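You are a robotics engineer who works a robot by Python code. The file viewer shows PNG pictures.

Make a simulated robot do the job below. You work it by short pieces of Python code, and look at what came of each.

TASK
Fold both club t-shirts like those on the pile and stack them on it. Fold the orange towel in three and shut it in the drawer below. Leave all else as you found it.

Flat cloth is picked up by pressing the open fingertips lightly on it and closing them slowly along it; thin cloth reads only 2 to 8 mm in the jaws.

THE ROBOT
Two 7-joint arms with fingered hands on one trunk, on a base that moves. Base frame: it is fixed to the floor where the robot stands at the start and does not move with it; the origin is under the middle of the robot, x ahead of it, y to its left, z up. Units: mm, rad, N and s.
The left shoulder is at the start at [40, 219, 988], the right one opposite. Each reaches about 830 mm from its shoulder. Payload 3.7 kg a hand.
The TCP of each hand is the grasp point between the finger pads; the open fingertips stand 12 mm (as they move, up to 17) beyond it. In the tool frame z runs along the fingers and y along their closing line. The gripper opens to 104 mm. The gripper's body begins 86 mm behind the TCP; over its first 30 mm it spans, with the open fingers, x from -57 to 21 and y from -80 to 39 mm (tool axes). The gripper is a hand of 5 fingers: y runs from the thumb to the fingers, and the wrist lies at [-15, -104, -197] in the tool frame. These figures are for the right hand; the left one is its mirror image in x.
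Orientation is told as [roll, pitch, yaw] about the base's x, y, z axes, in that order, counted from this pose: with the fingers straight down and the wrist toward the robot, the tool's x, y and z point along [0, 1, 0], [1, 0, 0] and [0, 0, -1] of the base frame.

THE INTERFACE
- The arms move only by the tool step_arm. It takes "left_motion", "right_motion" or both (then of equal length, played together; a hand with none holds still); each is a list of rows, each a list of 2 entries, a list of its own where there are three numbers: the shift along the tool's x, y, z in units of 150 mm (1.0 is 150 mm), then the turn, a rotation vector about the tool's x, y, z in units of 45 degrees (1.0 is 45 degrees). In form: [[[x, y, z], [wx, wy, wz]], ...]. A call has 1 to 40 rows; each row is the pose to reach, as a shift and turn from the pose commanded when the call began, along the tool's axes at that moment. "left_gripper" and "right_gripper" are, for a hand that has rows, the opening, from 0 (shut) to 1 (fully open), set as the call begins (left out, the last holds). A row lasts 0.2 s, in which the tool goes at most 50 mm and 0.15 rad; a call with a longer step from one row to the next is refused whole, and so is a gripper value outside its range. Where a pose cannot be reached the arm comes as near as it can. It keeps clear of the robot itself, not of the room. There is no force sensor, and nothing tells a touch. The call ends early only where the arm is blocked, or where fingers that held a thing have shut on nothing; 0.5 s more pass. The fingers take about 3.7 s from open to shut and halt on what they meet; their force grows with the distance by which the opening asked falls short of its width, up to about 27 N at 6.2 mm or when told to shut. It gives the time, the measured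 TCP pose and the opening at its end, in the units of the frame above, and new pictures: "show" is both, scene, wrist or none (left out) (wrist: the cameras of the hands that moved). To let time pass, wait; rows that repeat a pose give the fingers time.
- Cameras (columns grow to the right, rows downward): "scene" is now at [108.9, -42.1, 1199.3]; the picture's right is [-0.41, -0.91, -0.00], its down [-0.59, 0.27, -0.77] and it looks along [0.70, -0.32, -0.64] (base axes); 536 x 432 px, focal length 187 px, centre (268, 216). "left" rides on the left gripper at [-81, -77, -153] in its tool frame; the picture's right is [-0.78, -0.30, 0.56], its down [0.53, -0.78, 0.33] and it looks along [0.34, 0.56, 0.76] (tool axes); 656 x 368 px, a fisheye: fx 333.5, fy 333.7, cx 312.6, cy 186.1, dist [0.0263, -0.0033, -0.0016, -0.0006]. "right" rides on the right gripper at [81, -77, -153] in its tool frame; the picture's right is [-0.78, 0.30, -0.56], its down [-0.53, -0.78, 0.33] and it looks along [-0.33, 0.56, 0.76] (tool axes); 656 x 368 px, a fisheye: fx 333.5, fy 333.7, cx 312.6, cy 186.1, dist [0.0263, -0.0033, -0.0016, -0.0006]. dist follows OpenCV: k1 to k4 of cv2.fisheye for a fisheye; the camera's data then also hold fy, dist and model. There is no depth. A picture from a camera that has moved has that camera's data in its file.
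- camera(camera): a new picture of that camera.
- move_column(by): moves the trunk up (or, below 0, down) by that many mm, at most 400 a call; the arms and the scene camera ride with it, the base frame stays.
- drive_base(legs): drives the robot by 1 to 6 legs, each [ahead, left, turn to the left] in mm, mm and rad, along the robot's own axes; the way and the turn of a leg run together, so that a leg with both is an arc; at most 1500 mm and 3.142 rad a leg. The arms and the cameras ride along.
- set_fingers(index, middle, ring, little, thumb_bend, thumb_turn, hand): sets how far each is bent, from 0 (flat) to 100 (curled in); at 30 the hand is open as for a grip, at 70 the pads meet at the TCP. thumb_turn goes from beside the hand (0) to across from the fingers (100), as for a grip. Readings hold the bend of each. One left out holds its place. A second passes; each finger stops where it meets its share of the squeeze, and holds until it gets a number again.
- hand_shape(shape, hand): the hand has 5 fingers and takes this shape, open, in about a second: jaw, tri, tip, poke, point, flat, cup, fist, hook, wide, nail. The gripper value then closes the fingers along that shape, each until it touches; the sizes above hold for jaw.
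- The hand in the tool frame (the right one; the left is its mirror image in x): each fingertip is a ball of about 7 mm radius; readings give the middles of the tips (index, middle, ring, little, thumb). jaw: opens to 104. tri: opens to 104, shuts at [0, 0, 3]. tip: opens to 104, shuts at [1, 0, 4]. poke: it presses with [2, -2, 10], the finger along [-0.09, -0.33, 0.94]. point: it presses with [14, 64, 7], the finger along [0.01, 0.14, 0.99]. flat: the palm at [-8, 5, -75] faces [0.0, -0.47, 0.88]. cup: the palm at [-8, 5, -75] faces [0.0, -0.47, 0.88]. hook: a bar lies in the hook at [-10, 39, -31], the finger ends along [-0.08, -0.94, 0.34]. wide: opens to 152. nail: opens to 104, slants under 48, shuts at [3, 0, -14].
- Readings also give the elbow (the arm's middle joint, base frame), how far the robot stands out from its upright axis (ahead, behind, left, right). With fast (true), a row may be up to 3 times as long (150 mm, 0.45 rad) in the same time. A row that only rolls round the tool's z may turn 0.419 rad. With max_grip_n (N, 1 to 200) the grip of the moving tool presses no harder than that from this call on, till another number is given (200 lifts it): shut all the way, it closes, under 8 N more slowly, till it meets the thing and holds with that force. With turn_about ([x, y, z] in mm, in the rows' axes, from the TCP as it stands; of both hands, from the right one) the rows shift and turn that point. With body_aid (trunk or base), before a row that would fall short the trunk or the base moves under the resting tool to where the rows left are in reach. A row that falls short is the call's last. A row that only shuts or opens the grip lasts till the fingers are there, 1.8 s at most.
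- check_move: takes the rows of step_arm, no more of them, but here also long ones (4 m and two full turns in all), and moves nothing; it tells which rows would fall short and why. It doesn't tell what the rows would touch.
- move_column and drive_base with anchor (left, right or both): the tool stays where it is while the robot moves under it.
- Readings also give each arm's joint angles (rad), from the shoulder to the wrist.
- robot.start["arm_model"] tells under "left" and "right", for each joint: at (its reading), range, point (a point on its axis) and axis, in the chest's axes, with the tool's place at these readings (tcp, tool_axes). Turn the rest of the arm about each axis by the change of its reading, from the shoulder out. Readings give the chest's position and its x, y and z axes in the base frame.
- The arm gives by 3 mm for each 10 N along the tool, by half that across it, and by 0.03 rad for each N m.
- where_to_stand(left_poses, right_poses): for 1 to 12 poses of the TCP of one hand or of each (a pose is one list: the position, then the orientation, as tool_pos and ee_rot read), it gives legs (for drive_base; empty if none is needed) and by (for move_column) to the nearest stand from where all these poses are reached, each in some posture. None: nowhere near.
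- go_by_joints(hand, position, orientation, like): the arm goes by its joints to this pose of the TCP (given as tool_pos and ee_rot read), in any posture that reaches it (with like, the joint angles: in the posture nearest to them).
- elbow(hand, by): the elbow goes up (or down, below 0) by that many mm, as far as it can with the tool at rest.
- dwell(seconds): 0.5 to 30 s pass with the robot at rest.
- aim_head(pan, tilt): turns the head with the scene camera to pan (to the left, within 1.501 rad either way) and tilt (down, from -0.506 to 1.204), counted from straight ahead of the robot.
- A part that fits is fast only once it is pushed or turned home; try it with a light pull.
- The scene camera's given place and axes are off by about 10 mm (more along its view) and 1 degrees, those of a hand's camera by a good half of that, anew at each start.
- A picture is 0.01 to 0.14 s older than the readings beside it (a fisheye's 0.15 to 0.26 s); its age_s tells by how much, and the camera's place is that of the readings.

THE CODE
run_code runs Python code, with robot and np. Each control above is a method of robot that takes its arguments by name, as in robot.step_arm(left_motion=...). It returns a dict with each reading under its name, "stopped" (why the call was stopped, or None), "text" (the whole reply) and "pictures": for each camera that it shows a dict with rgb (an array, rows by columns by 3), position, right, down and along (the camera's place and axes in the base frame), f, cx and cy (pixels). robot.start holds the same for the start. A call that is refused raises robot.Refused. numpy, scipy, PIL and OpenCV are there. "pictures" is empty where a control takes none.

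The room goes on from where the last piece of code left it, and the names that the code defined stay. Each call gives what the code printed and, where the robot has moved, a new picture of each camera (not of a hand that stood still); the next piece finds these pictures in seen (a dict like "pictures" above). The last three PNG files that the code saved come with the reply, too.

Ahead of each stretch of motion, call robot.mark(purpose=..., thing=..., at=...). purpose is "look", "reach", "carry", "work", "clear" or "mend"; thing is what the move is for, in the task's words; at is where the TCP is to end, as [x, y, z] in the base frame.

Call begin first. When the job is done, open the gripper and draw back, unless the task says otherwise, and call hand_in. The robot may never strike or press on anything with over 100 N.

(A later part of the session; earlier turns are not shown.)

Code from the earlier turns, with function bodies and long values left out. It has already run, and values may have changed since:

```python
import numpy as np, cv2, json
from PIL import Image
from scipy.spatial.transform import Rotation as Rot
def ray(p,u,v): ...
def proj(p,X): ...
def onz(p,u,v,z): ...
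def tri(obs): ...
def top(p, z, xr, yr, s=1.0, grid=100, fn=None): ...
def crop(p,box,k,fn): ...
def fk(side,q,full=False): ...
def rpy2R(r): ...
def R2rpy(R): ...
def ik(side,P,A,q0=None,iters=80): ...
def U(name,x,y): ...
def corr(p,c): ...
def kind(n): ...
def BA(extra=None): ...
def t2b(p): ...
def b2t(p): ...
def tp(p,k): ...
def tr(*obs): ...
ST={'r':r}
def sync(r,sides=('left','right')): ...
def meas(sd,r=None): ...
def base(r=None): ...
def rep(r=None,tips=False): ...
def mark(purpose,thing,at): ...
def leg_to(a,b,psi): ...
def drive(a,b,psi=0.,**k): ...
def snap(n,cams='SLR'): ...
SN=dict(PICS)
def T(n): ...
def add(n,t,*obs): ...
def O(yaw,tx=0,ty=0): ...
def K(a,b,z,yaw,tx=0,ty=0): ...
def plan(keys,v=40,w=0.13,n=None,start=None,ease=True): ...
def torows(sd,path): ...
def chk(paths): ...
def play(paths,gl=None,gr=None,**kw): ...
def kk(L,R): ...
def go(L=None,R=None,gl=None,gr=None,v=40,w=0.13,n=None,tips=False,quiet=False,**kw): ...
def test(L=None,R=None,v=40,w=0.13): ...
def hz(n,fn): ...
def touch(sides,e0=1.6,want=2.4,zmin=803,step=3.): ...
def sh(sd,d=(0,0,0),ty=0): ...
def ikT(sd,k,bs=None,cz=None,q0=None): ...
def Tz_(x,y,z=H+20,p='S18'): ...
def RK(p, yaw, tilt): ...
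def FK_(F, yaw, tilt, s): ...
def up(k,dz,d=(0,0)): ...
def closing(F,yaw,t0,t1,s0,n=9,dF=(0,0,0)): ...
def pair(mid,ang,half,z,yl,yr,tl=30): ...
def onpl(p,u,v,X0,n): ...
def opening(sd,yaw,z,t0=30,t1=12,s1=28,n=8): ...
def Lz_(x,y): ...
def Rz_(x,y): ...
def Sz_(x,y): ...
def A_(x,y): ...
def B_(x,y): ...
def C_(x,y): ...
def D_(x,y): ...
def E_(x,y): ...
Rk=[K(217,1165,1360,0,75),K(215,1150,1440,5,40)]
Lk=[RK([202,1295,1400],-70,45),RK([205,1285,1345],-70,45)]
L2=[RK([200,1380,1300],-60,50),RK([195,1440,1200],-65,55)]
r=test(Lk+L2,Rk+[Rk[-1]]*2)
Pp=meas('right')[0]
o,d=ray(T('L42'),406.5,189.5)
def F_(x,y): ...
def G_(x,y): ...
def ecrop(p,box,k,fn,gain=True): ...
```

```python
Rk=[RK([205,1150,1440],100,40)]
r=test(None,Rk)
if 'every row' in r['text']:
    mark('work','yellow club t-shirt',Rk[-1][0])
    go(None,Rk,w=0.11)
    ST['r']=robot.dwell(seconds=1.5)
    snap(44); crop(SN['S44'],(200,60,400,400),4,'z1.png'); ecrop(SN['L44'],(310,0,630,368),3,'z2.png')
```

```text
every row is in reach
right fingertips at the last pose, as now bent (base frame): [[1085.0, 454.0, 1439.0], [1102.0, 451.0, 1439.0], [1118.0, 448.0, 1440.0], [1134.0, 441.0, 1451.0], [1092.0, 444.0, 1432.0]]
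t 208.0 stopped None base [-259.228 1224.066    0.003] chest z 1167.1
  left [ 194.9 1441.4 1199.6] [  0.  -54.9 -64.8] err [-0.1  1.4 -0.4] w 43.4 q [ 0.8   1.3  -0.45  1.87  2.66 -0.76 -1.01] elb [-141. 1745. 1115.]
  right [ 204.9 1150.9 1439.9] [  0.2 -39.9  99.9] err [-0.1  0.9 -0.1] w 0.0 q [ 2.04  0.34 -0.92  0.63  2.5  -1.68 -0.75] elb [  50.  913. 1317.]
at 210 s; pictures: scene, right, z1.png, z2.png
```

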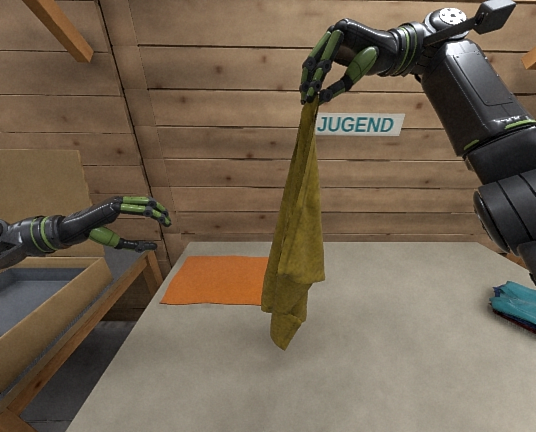

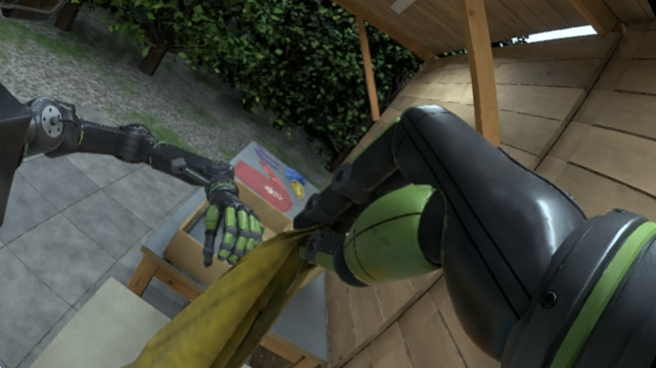

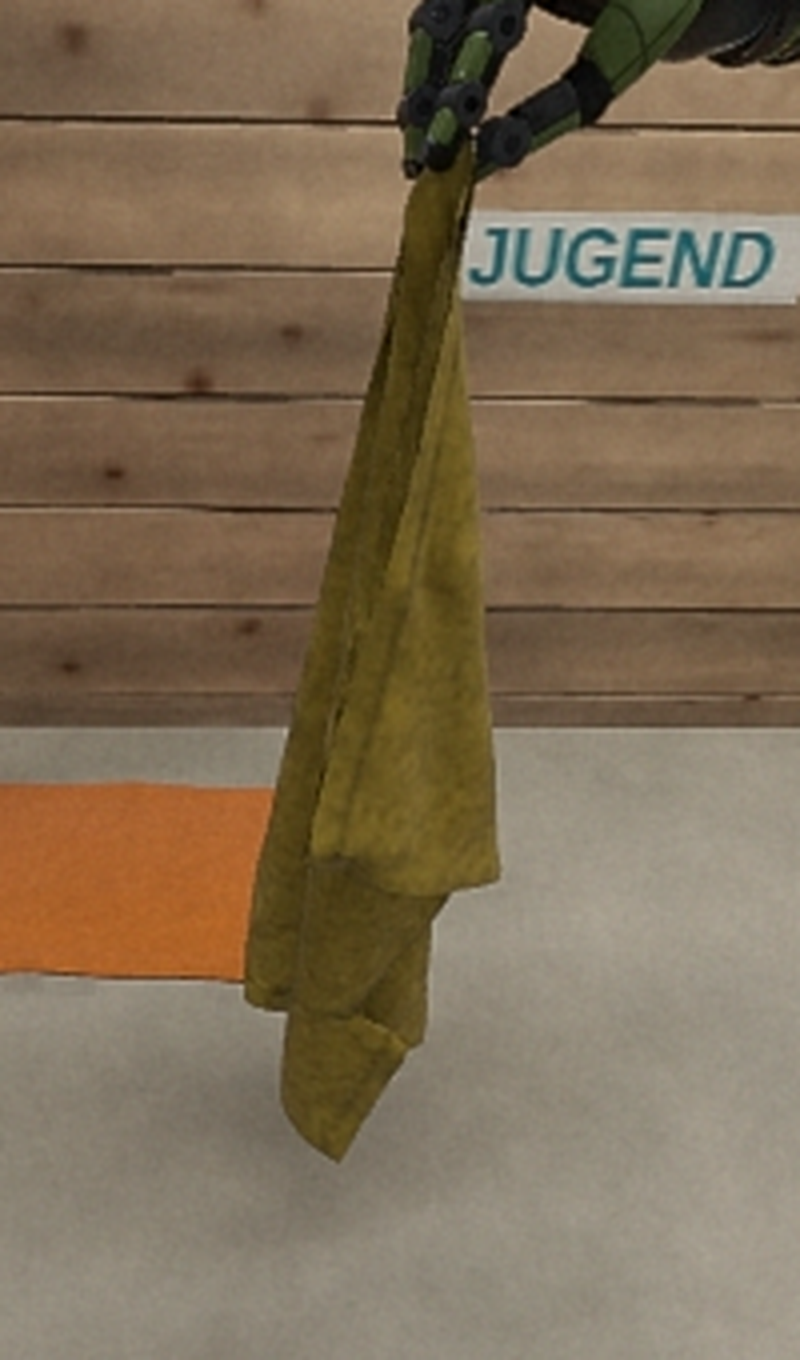

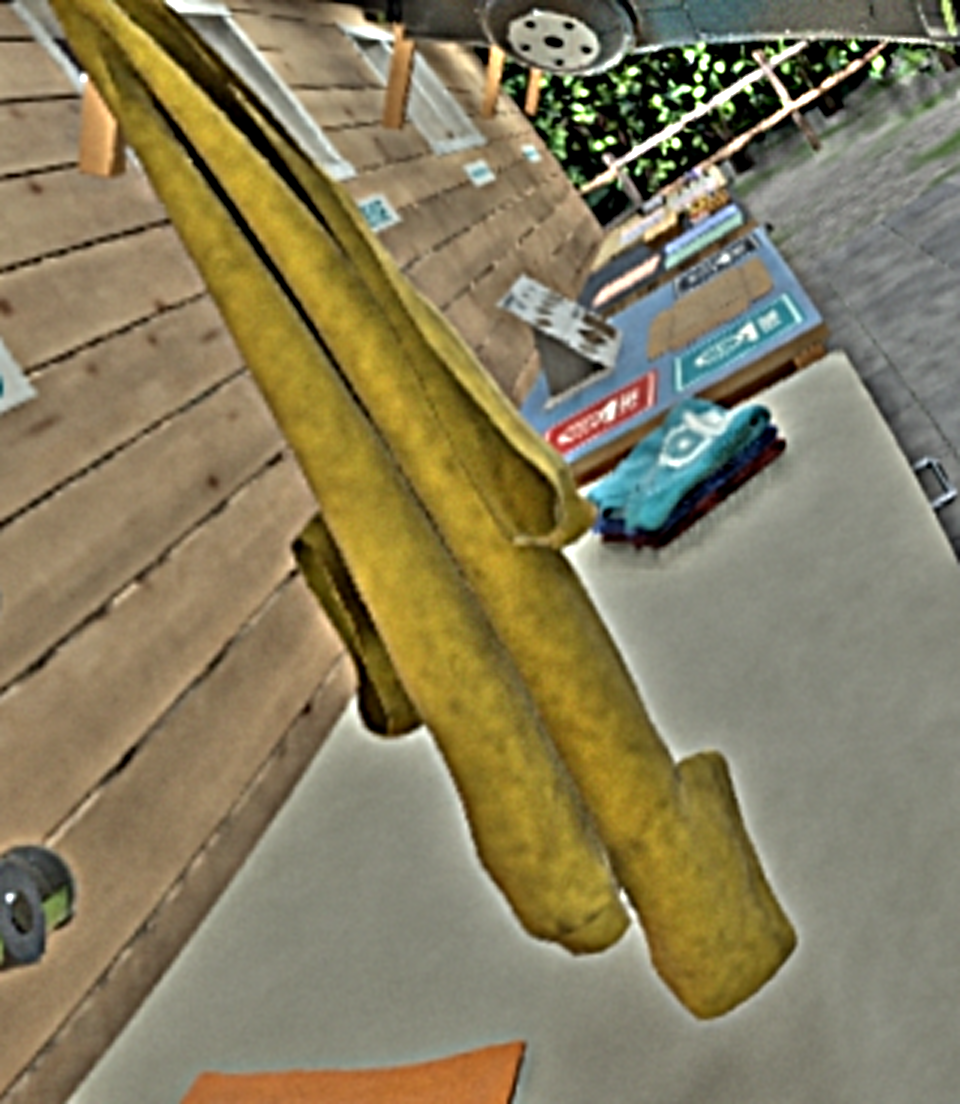

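```python
def F_(x,y): return (T('L44'),310+(x+.5)/3-.5,(y+.5)/3-.5)
def G_(x,y): return (T('S44'),200+(x+.5)/4-.5,60+(y+.5)/4-.5)
for f in ((515,540),(540,545),(558,535)): 
    X=tri([F_(*f),G_(312,855)]); print(f,X,np.linalg.norm(X[0]-meas('right')[0]))
print('side seam end',tri([F_(595,515),G_(498,880)]),tri([F_(595,515),G_(440,893)]))
print('hem up',tri([F_(440,365),G_(345,710)]),tri([F_(470,410),G_(330,770)]))
ecrop(SN['S44'],(262,210,332,300),10,'z1.png'); ecrop(SN['L44'],(430,90,530,200),9,'z2.png')
```

```text
(515, 540) (array([ 175.9, 1194.7, 1117.4]), [6.6, 6.6]) 326.6832448681442
(540, 545) (array([ 171.6, 1194.5, 1114.7]), [1.7, 1.7]) 329.72795100004316
(558, 535) (array([ 165.1, 1194.9, 1117.1]), [0.9, 0.9]) 328.1370974060987
side seam end (array([ 178.2, 1089.2, 1086.8]), [0.9, 0.9]) (array([ 165.6, 1125.4, 1094.9]), [2.6, 2.6])
hem up (array([ 176.5, 1179.9, 1195.1]), [4.3, 4.3]) (array([ 170.1, 1187.5, 1170.9]), [1.6, 1.6])
at 210 s; pictures: z1.png, z2.png
```

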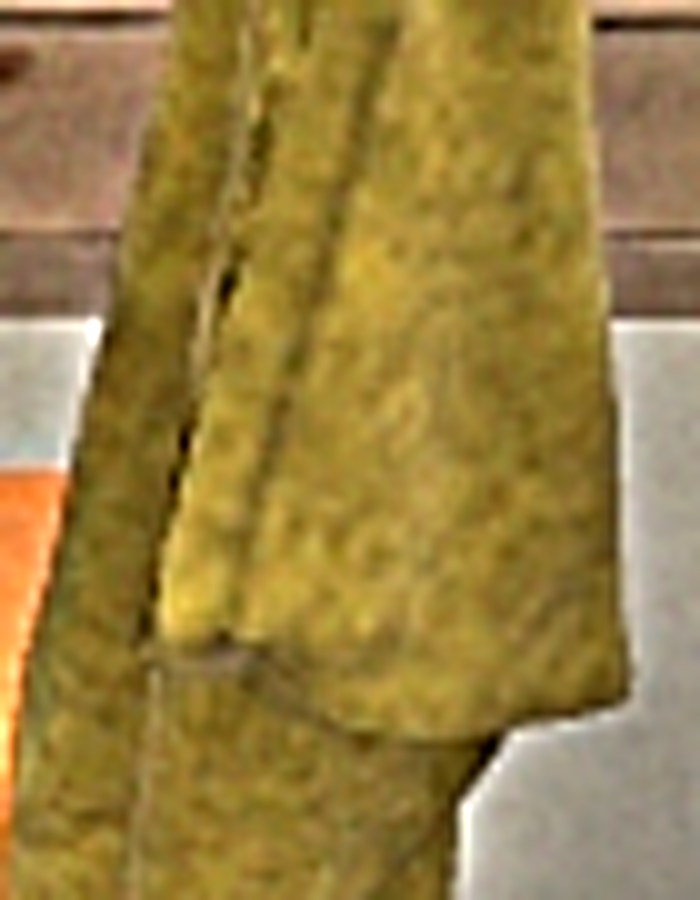

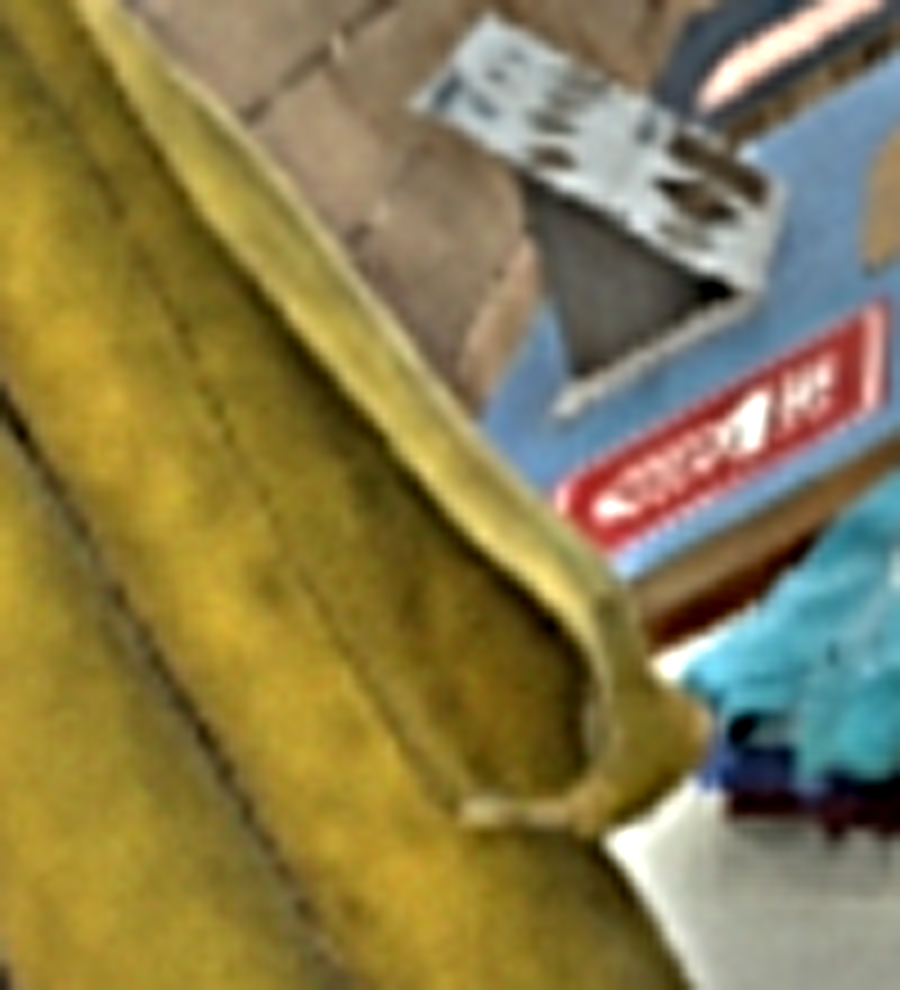

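```python
def Kz(k,ang): return (k[0],Rot.from_euler('z',ang,degrees=True).as_matrix()@k[1])
kg=Kz(K(172,1181,1127,0,-108),15)
def back(k,d): return (k[0]-k[1][:,2]*d,k[1])
Lk=[back(kg,110),back(kg,50)]
r=test(Lk+[kg])
if 'every row' in r['text']:
    mark('reach','yellow club t-shirt',kg[0])
    go(Lk,v=32,gl=0.32)
    snap(45); crop(SN['L45'],(230,110,500,368),4,'z1.png'); crop(SN['S45'],(220,210,340,330),8,'z2.png')
    print((proj(T('L45'),[[165,1195,1117],[180,1195,1117],kg[0]])-[230,110])*4)
```

```text
every row is in reach
left fingertips at the last pose, as now bent (base frame): [[1095.0, 485.0, 1134.0], [1096.0, 480.0, 1118.0], [1096.0, 478.0, 1100.0], [1097.0, 485.0, 1082.0], [1036.0, 482.0, 1128.0]]
t 214.5 stopped None base [-259.228 1224.066    0.003] chest z 1167.6
  left [ 160.4 1228.6 1111.3] [-108.     0.    14.9] err [ 0.7  1.7 -0.2] w 32.8 q [ 0.37  0.65 -0.82  2.36  2.6   0.52 -0.22] elb [-112. 1623.  931.]
  right [ 204.8 1149.9 1439.8] [  0.1 -39.9  99.9] err [-0.2 -0.1 -0.2] w 0.0 q [ 2.04  0.34 -0.92  0.64  2.5  -1.68 -0.75] elb [  50.  912. 1317.]
[[374.87726759 610.80351691]
 [353.60677691 538.81557412]
 [447.64025294 595.28041311]]
at 215 s; pictures: scene, left, z1.png, z2.png
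```

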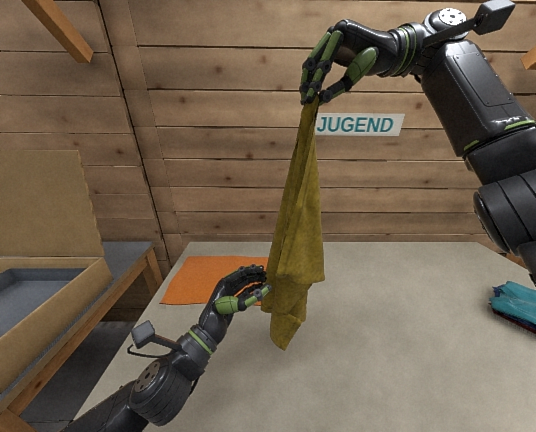

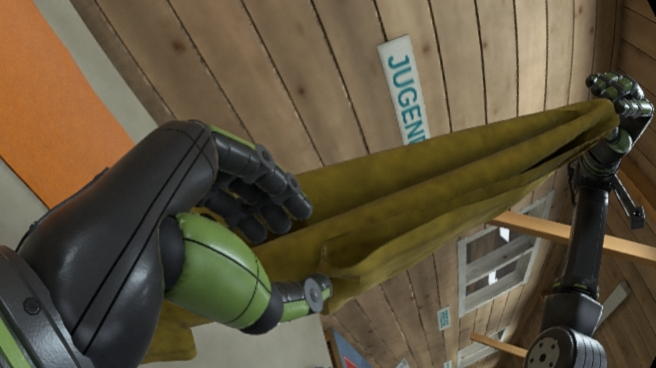

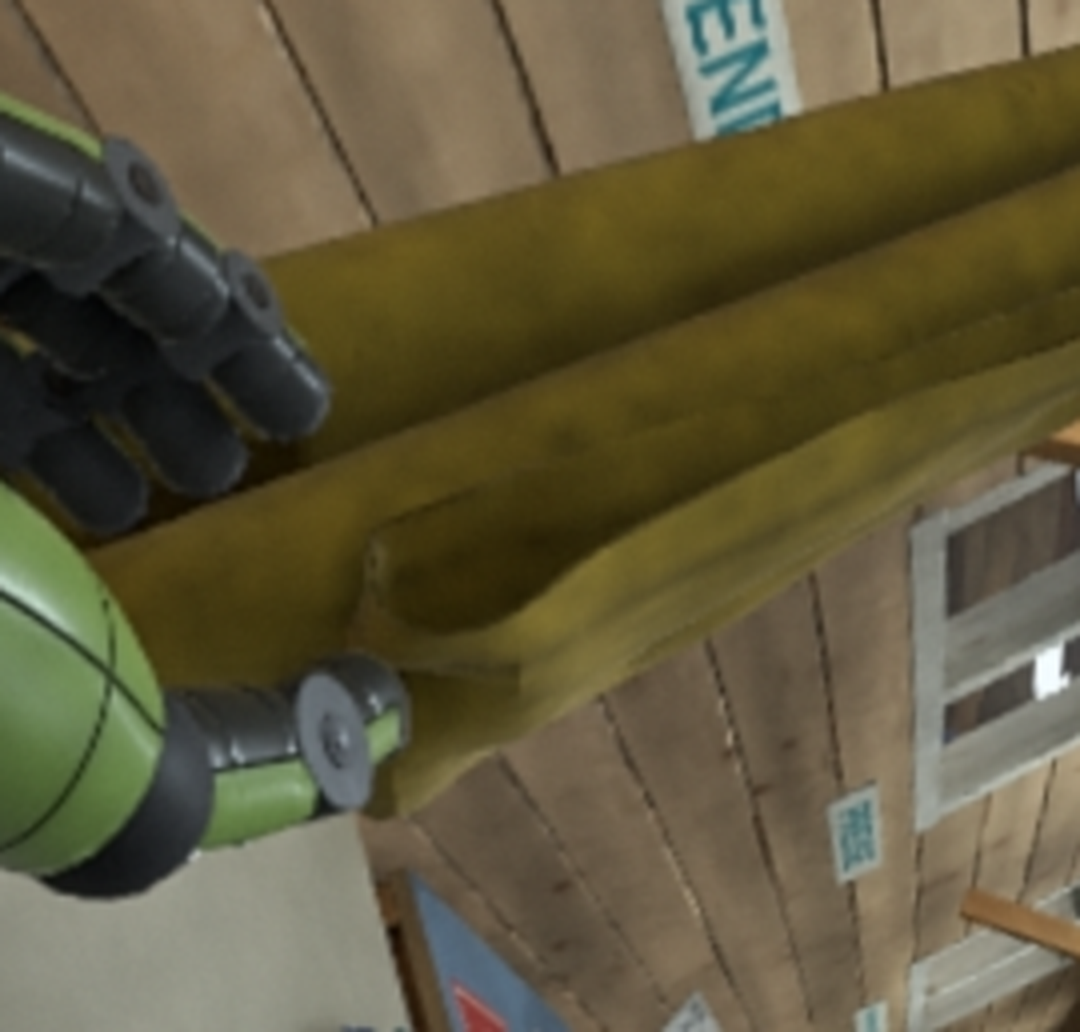

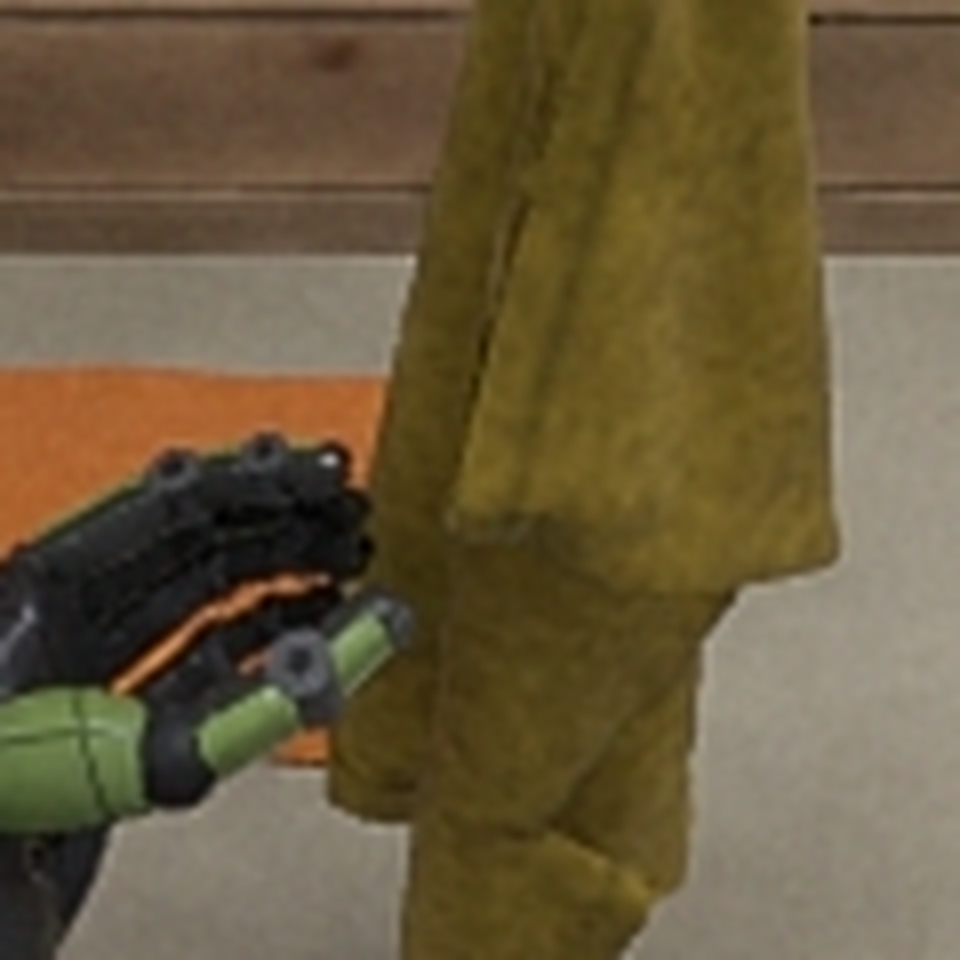

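```python
kg=Kz(K(168,1178,1127,0,-108),12)
go([kg],v=12)
snap(46); crop(SN['L46'],(230,140,450,340),5,'z1.png'); crop(SN['S46'],(220,210,340,330),8,'z2.png')
```

```text
t 216.4 stopped None base [-259.228 1224.066    0.003] chest z 1167.4
  left [ 168.5 1179.2 1127.3] [-108.1    0.1   12.1] err [0.5 1.2 0.3] w 32.8 q [ 0.56  0.55 -0.96  2.29  2.65  0.61 -0.23] elb [ -60. 1592.  938.]
  right [ 204.8 1149.6 1439.9] [  0.1 -39.9 100. ] err [-0.2 -0.4 -0.1] w 0.0 q [ 2.04  0.34 -0.92  0.64  2.5  -1.68 -0.75] elb [  50.  912. 1317.]
at 217 s; pictures: scene, left, z1.png, z2.png
```

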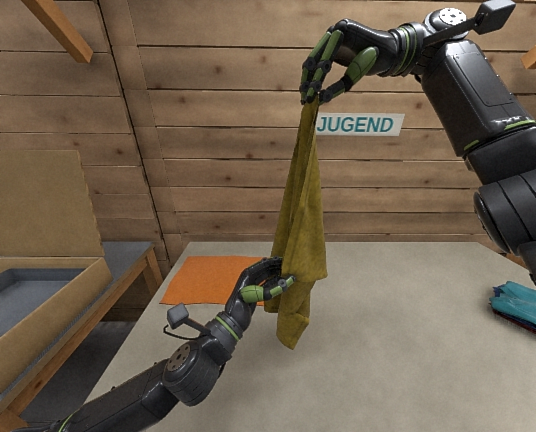

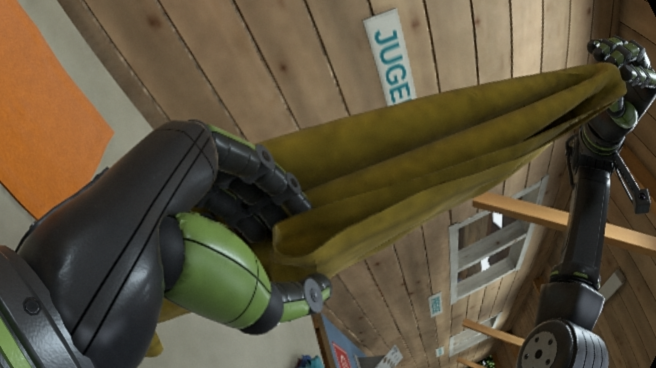

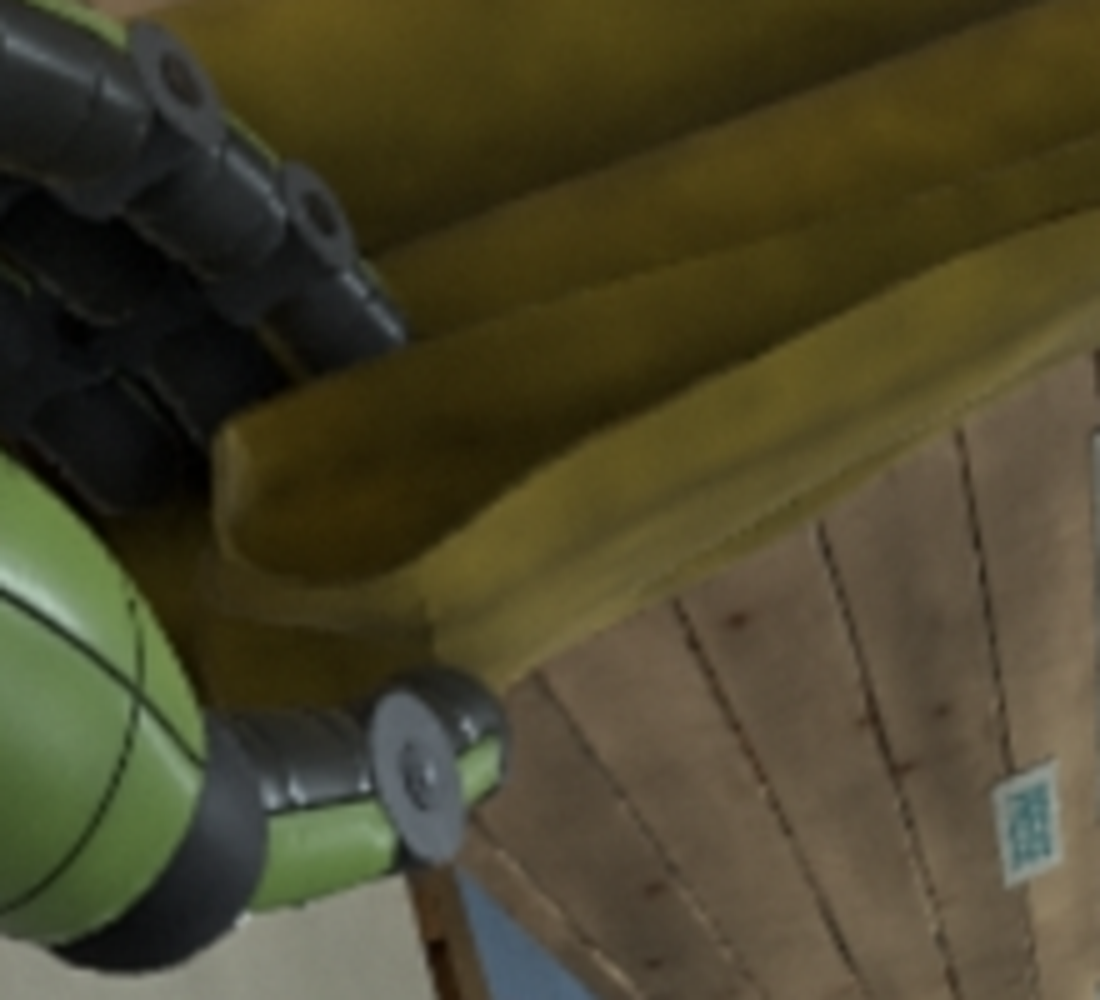

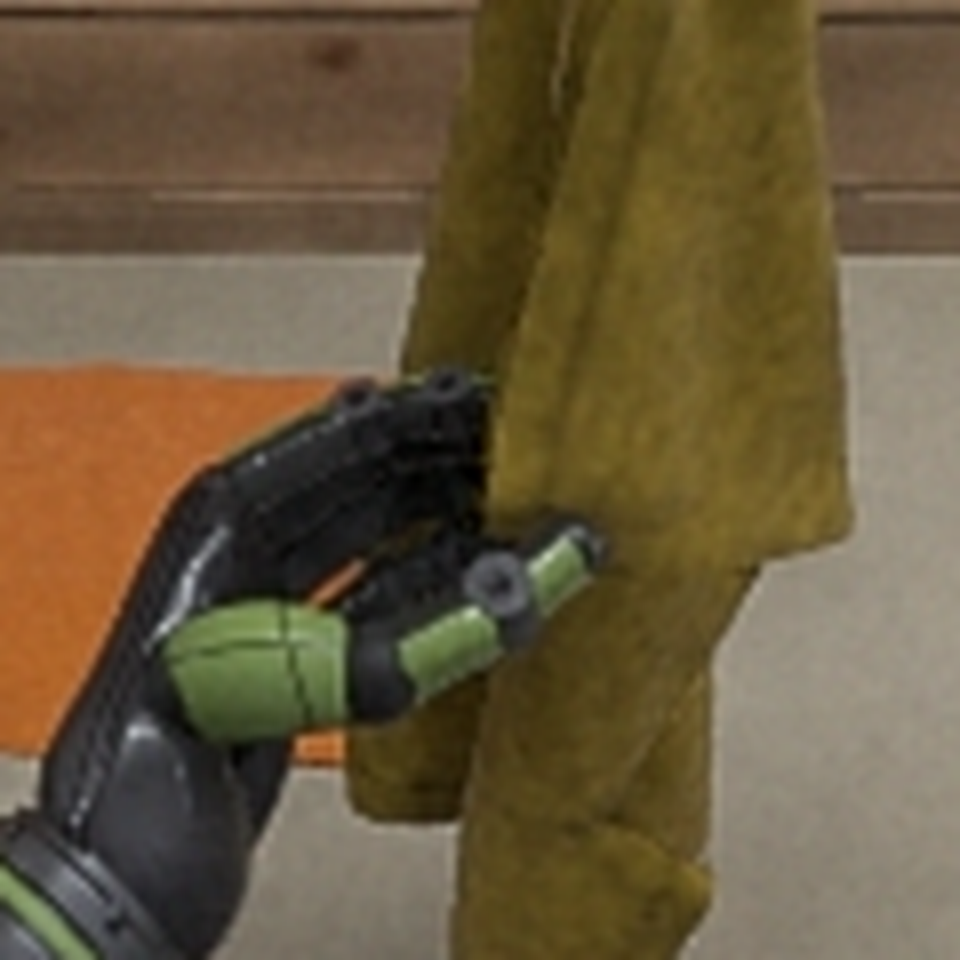

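```python
mark('work','yellow club t-shirt',[168,1178,1132])
go([sh('left',(0,0,5))],gl=0,n=6,tips=True)
snap(47); crop(SN['L47'],(230,140,450,340),4,'z1.png')
Lk=[Kz(K(178,1260,1170,0,-95),8),K(195,1360,1290,0,-65),K(200,1385,1370,0,-40)]
Rk=[RK([204,1135,1440],80,30),K(202,1095,1410,25,35),K(200,1065,1370,0,40)]
for a,b in zip(Lk,Rk): print(np.linalg.norm(a[0]-b[0]))
pp=plan({'left':Lk,'right':Rk},v=25,w=0.12); print(max(np.linalg.norm(a[0]-b[0]) for a,b in zip(pp['left'],pp['right'])))
r=chk(pp); print(r['text'][:400])
```

```text
t 220.3 stopped None base [-259.228 1224.066    0.003] chest z 1167.5
  left [ 168.5 1179.  1132.3] [-108.1    0.1   12.1] err [0.5 1.  0.3] w 0.0 q [ 0.58  0.55 -0.97  2.3   2.67  0.62 -0.24] elb [ -56. 1592.  941.]
     tips [[-6.7, 4.7, 5.3], [11.1, 2.0, 3.4], [28.1, -0.6, 0.4], [42.9, 1.4, -12.6], [-1.3, -8.1, 4.5]] [68.0, 71.0, 72.0, 72.0, 70.0, 100.0]
  right [ 204.9 1149.5 1439.9] [  0.1 -39.9 100. ] err [-0.1 -0.5 -0.1] w 0.0 q [ 2.04  0.34 -0.92  0.64  2.5  -1.68 -0.75] elb [  50.  912. 1317.]
     tips [[6.2, 2.0, 4.0], [-11.5, 0.8, 3.1], [-26.9, 0.0, 0.4], [-43.4, 2.0, -12.0], [-1.6, -7.6, 2.6]] [70.0, 72.0, 72.0, 72.0, 70.0, 100.0]
298.665364580495
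290.9879722600231
320.0
320.0
every row is in reach
left fingertips at the last pose, as now bent (base frame): [[1142.0, 670.0, 1370.0], [1142.0, 684.0, 1360.0], [1143.0, 700.0, 1352.0], [1149.0, 718.0, 1351.0], [1130.0, 677.0, 1367.0]]
right fingertips at the last pose, as now bent (base frame): [[1072.0, 373.0, 1371.0], [1067.0, 360.0, 1361.0], [1063.0, 347.0, 1353.0], [1061.0, 327.0, 1352.0], [1060.0, 369.0, 1367.0]]
at 221 s; pictures: scene, left, z1.png
```

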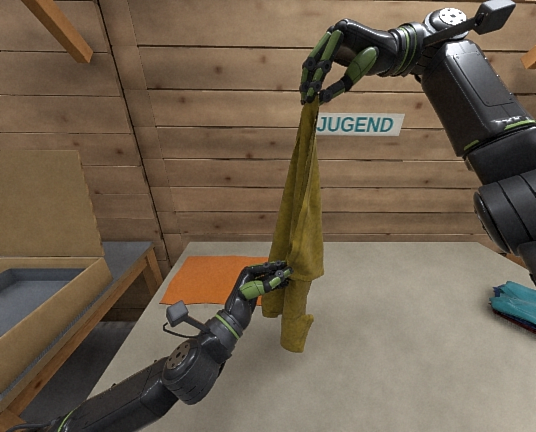

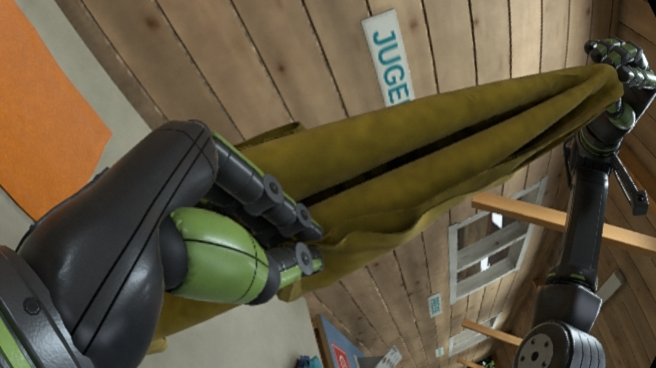

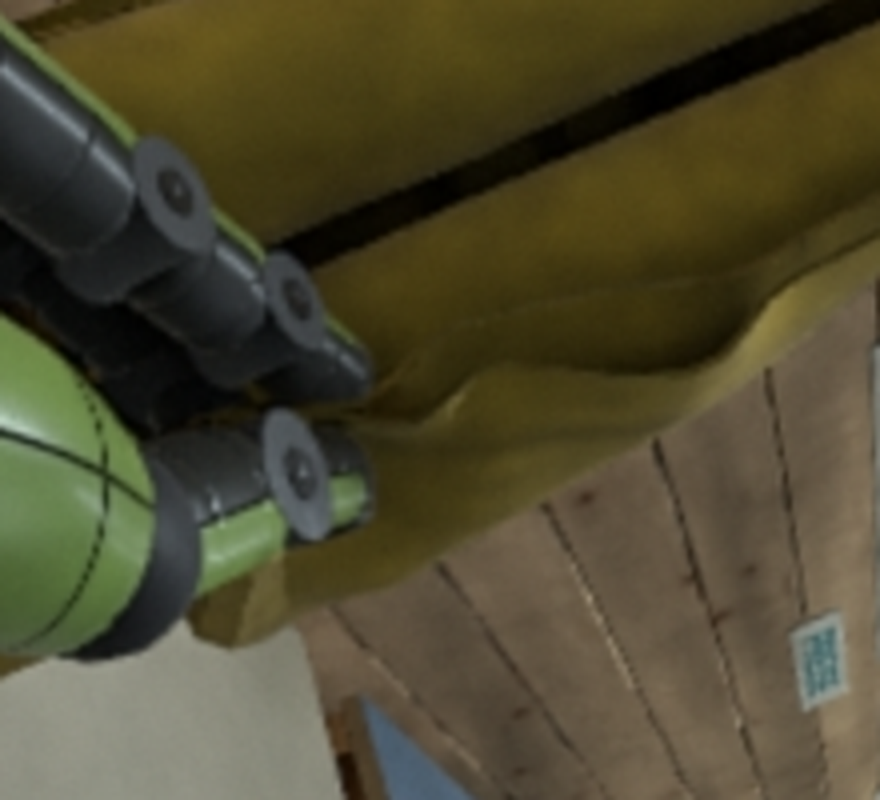

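```python
Lk[-1]=K(200,1381,1370,0,-40); Rk[-1]=K(200,1069,1370,0,40)
mark('work','yellow club t-shirt',Lk[-1][0])
go(Lk,Rk,v=25,w=0.12,tips=True)
ST['r']=robot.dwell(seconds=1.0)
snap(48); crop(SN['S48'],(140,80,400,400),4,'z1.png')
```

```text
t 225.7 stopped None base [-259.228 1224.066    0.003] chest z 1166.8
  left [ 200.8 1382.4 1369.4] [-40.2  -0.2   0.1] err [ 0.8  1.4 -0.6] w 0.0 q [ 2.76  0.83 -2.11  1.52  2.37 -1.09  0.88] elb [-124. 1663. 1375.]
     tips [[-6.7, 4.7, 5.3], [11.1, 2.6, 2.8], [28.1, -0.6, 0.4], [42.9, 1.4, -12.6], [-1.3, -8.1, 4.5]] [68.0, 71.0, 72.0, 72.0, 70.0, 100.0]
  right [ 199.9 1070.8 1371.1] [39.9  0.1  0.1] err [-0.1  1.8  1.1] w 0.0 q [ 2.33  0.87 -1.44  1.52  1.98 -1.36  1.09] elb [ -58.  773. 1319.]
     tips [[7.0, 3.9, 4.4], [-11.5, 0.8, 3.1], [-26.9, 0.0, 0.4], [-43.4, 2.0, -12.0], [-1.4, -7.8, 3.8]] [69.0, 72.0, 72.0, 72.0, 70.0, 100.0]
at 229 s; pictures: scene, right, left, z1.png
```

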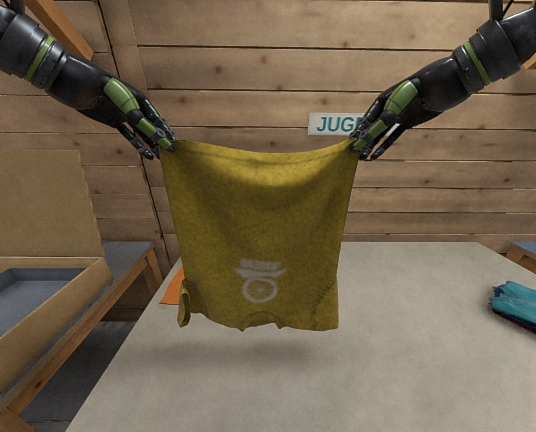

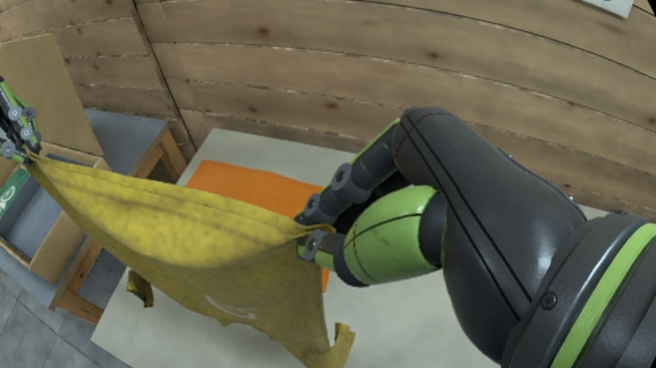

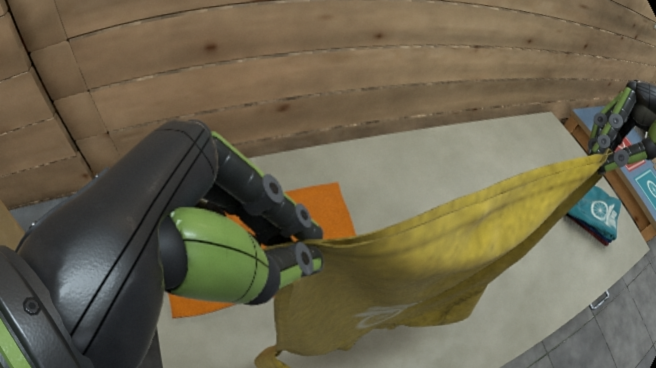

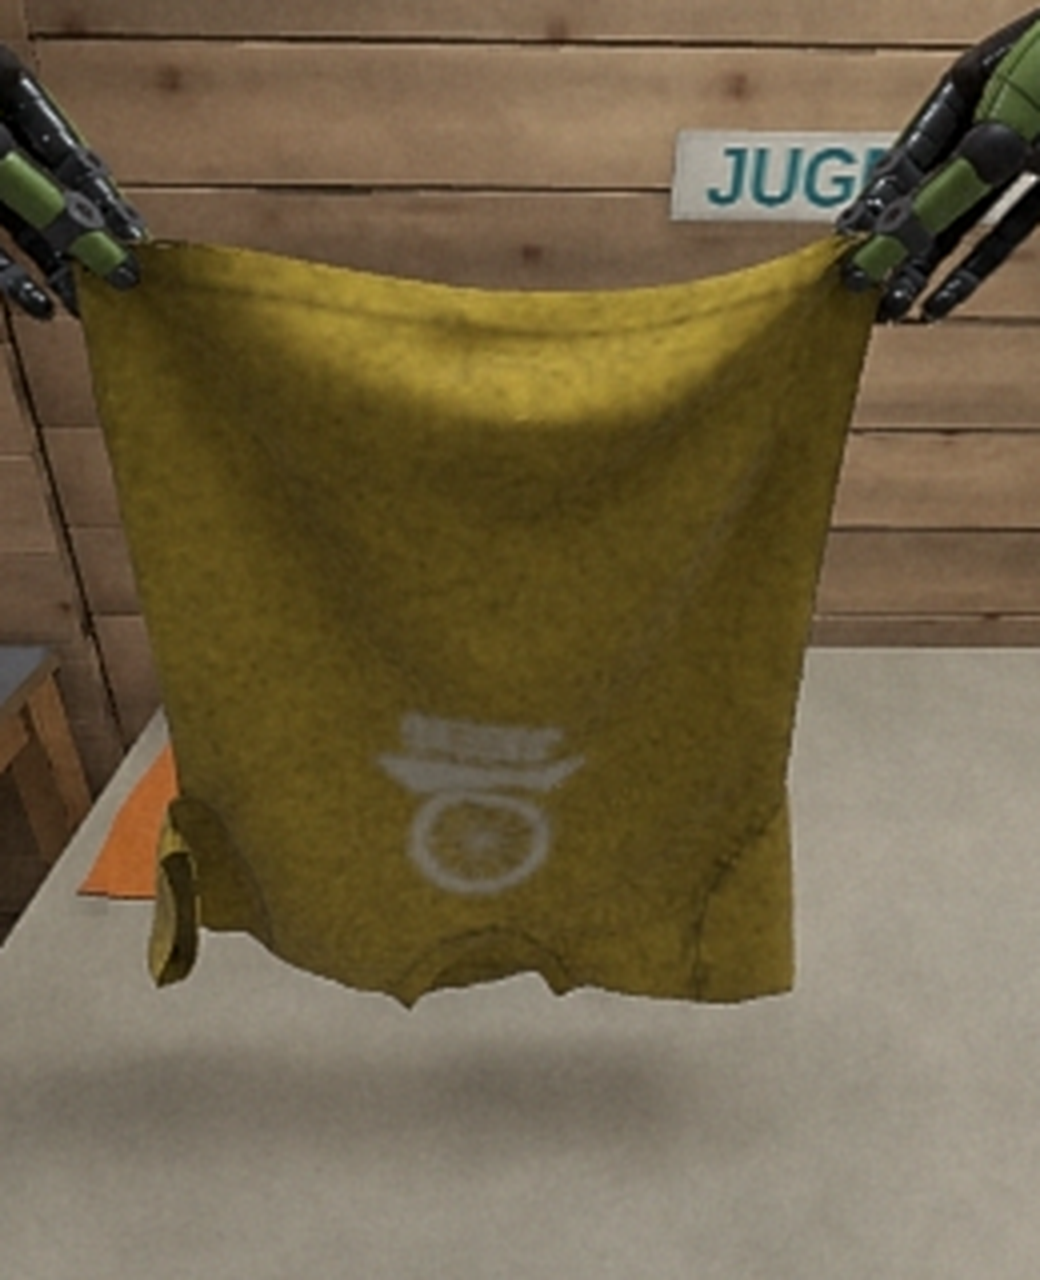

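```python
def G_(x,y): return (T('S48'),140+(x+.5)/4-.5,80+(y+.5)/4-.5)
print('L sleeve bottom',tri([G_(165,985),(T('R48'),148,307)]),'top',tri([G_(175,855),(T('R48'),134,272)]))
print('collar L',tri([G_(408,1008),(T('R48'),224,328)]))
print('R shoulder',tri([G_(793,990),(T('L48'),470,315)]))
for bs in ((-185,850,0),):
  for k in (K(590,1010,1300,0,-25,-50),K(560,1010,1300,0,-25,-50),K(540,960,1280,0,-25,-50),K(300,960,1030,-10,-15,-30)):
    print(ikT('left',k,np.array(bs)))
for k in (K(65,960,830,-20,0,-25),K(65,960,830,-35,0,-20),K(20,960,830,-35,0,0)): print(ikT('left',k,np.array((-320,800,0)),q0=[.96,.8,-1.5,2.2,.3,-1.1,1]))
```

```text
L sleeve bottom (array([ 149.8, 1416.8,  971.9]), [0.2, 0.2]) top (array([ 187.5, 1419.2, 1043.4]), [8.8, 8.8])
collar L (array([ 178.7, 1281.8,  904.9]), [0.1, 0.1])
R shoulder (array([ 151.3, 1045.2,  962.6]), [0.1, 0.1])
(array([ 2.11,  0.45, -2.17,  0.94,  1.78, -0.04,  0.65]), np.float64(0.3), np.float64(0.002))
(array([ 2.33,  0.41, -2.54,  1.15,  2.27,  0.14,  0.44]), np.float64(0.2), np.float64(0.001))
(array([ 2.36,  0.36, -2.54,  1.31,  2.83,  0.27, -0.09]), np.float64(1.2), np.float64(0.01))
(array([ 2.09,  0.84, -2.29,  2.36,  0.16, -0.96,  2.04]), np.float64(0.2), np.float64(0.0))
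(array([ 0.66,  1.06, -1.49,  2.38, -0.34, -1.11,  1.34]), np.float64(0.2), np.float64(0.001))
(array([ 0.82,  1.14, -1.53,  2.35, -0.04, -0.86,  1.06]), np.float64(0.0), np.float64(0.0))
(array([ 0.98,  1.15, -1.53,  2.38,  0.55, -0.93,  0.86]), np.float64(0.0), np.float64(0.0))
at 229 s; pictures: none, as the robot has not moved
```

```python
mark('carry','yellow club t-shirt',[275,1020,1370])
drive(-180,850,0)
def two(a,b,z,half=158,yaw=0,tx=30,ty=-40): return K(a,b+half,z,-yaw,-tx,ty),K(a,b-half,z,yaw,tx,ty)
ks=[two(480,890,1330,157,0,32,-30),two(565,895,1282,158,0,28,-42)]
ks2=[two(545,895,1255,158,0,28,-42),two(485,890,1212,158,0,28,-38),two(440,850,1168,158,0,28,-32),two(385,800,1118,158,5,25,-25),two(330,792,1065,158,10,22,-20)]
r=test([k[0] for k in ks+ks2],[k[1] for k in ks+ks2])
```

```text
t 231.9 stopped None base [-181.162  854.484   -0.006] chest z 1166.9
  left [ 280.5 1009.5 1369.8] [-40.2  -0.2  -0.6] err [0. 0. 0.] w 0.0 q [ 2.76  0.82 -2.11  1.52  2.37 -1.09  0.88] elb [ -41. 1295. 1375.]
  right [ 275.9  698.1 1370.7] [40.   0.1 -0.6] err [0. 0. 0.] w 0.0 q [ 2.33  0.87 -1.44  1.52  1.98 -1.36  1.09] elb [  15.  404. 1319.]
every row is in reach
left fingertips at the last pose, as now bent (base frame): [[1171.0, 216.0, 1064.0], [1177.0, 232.0, 1060.0], [1182.0, 249.0, 1057.0], [1189.0, 265.0, 1064.0], [1163.0, 226.0, 1059.0]]
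right fingertips at the last pose, as now bent (base frame): [[1104.0, -75.0, 1065.0], [1103.0, -93.0, 1060.0], [1102.0, -109.0, 1057.0], [1100.0, -128.0, 1064.0], [1094.0, -83.0, 1059.0]]
at 233 s; pictures: scene, right, left
```

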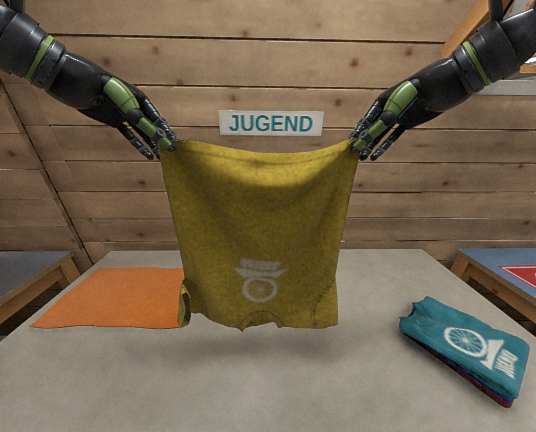

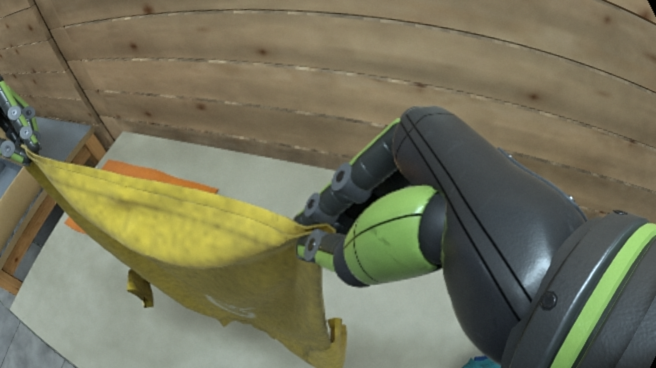

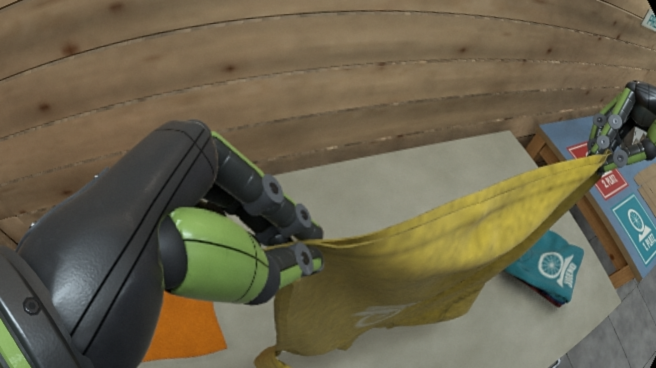

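```python
mark('carry','yellow club t-shirt',ks2[1][0][0])
go([k[0] for k in ks+ks2[:2]],[k[1] for k in ks+ks2[:2]],v=24)
snap(49); crop(SN['S49'],(160,140,360,340),5,'z1.png')
```

```text
t 237.9 stopped None base [-181.162  854.484   -0.006] chest z 1166.4
  left [ 486.4 1048.6 1211.5] [-27.8 -38.3  -0.3] err [ 1.4  0.6 -0.5] w 0.0 q [ 2.45  0.7  -2.56  1.58  2.88  0.12 -0.25] elb [  35. 1269. 1348.]
  right [ 485.9  732.7 1211.6] [ 28.2 -38.1  -0.4] err [ 0.9  0.7 -0.4] w 0.0 q [ 1.82  0.78 -1.57  1.61  0.84 -0.57  1.31] elb [  90.  425. 1227.]
at 240 s; pictures: scene, right, left, z1.png
```

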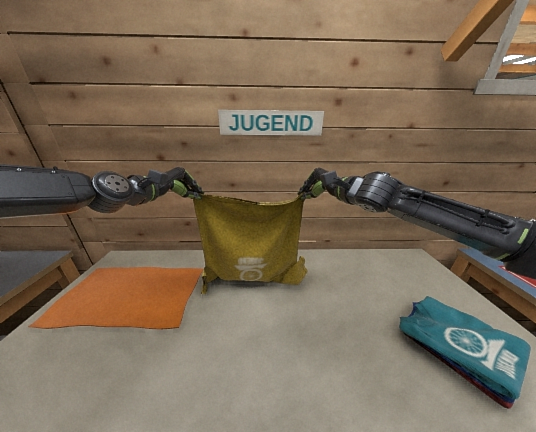

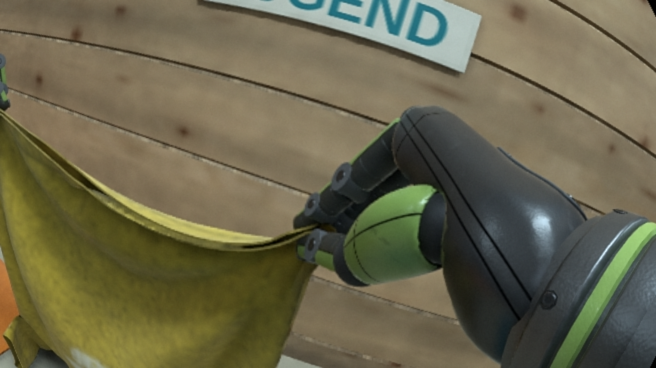

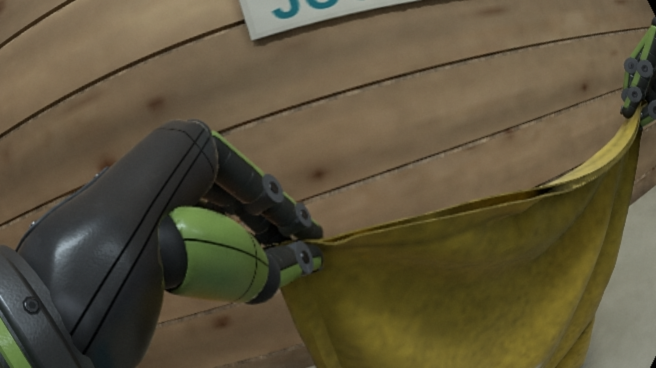

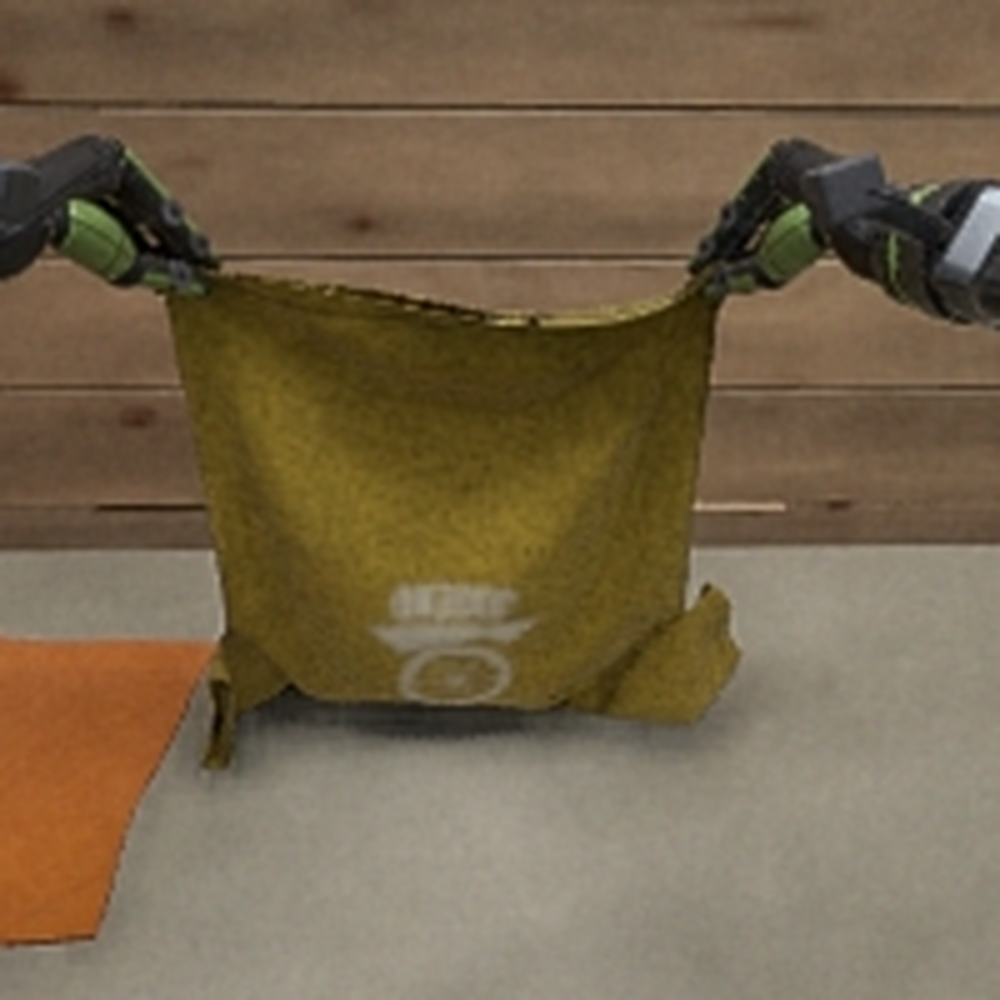

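```python
ks2=[two(468,872,1190,158,0,28,-35),two(445,825,1168,158,0,28,-32),two(395,785,1122,158,5,25,-25)]
r=test([k[0] for k in ks2],[k[1] for k in ks2])
if 'every row' in r['text']:
    mark('carry','yellow club t-shirt',ks2[-1][0][0])
    go([k[0] for k in ks2],[k[1] for k in ks2],v=18)
    snap(50); crop(SN['S50'],(160,160,380,350),5,'z1.png')
```

```text
left hand would fall short: row 2, 3, 4, 5, 6, 7 (row 2: joint 3, 5 at its end (1 is at the shoulder); short by 25.0 mm and 0.052 rad; another posture of the arm reaches the last pose; with body_aid the robot looks for a place from which the rows are in reach)
left fingertips at the last pose, as now bent (base frame): [[1234.0, 195.0, 1122.0], [1237.0, 212.0, 1116.0], [1243.0, 227.0, 1113.0], [1248.0, 245.0, 1118.0], [1226.0, 203.0, 1116.0]]
right fingertips at the last pose, as now bent (base frame): [[1166.0, -98.0, 1122.0], [1164.0, -114.0, 1116.0], [1163.0, -130.0, 1113.0], [1160.0, -149.0, 1118.0], [1156.0, -103.0, 1116.0]]
at 240 s; pictures: scene
```

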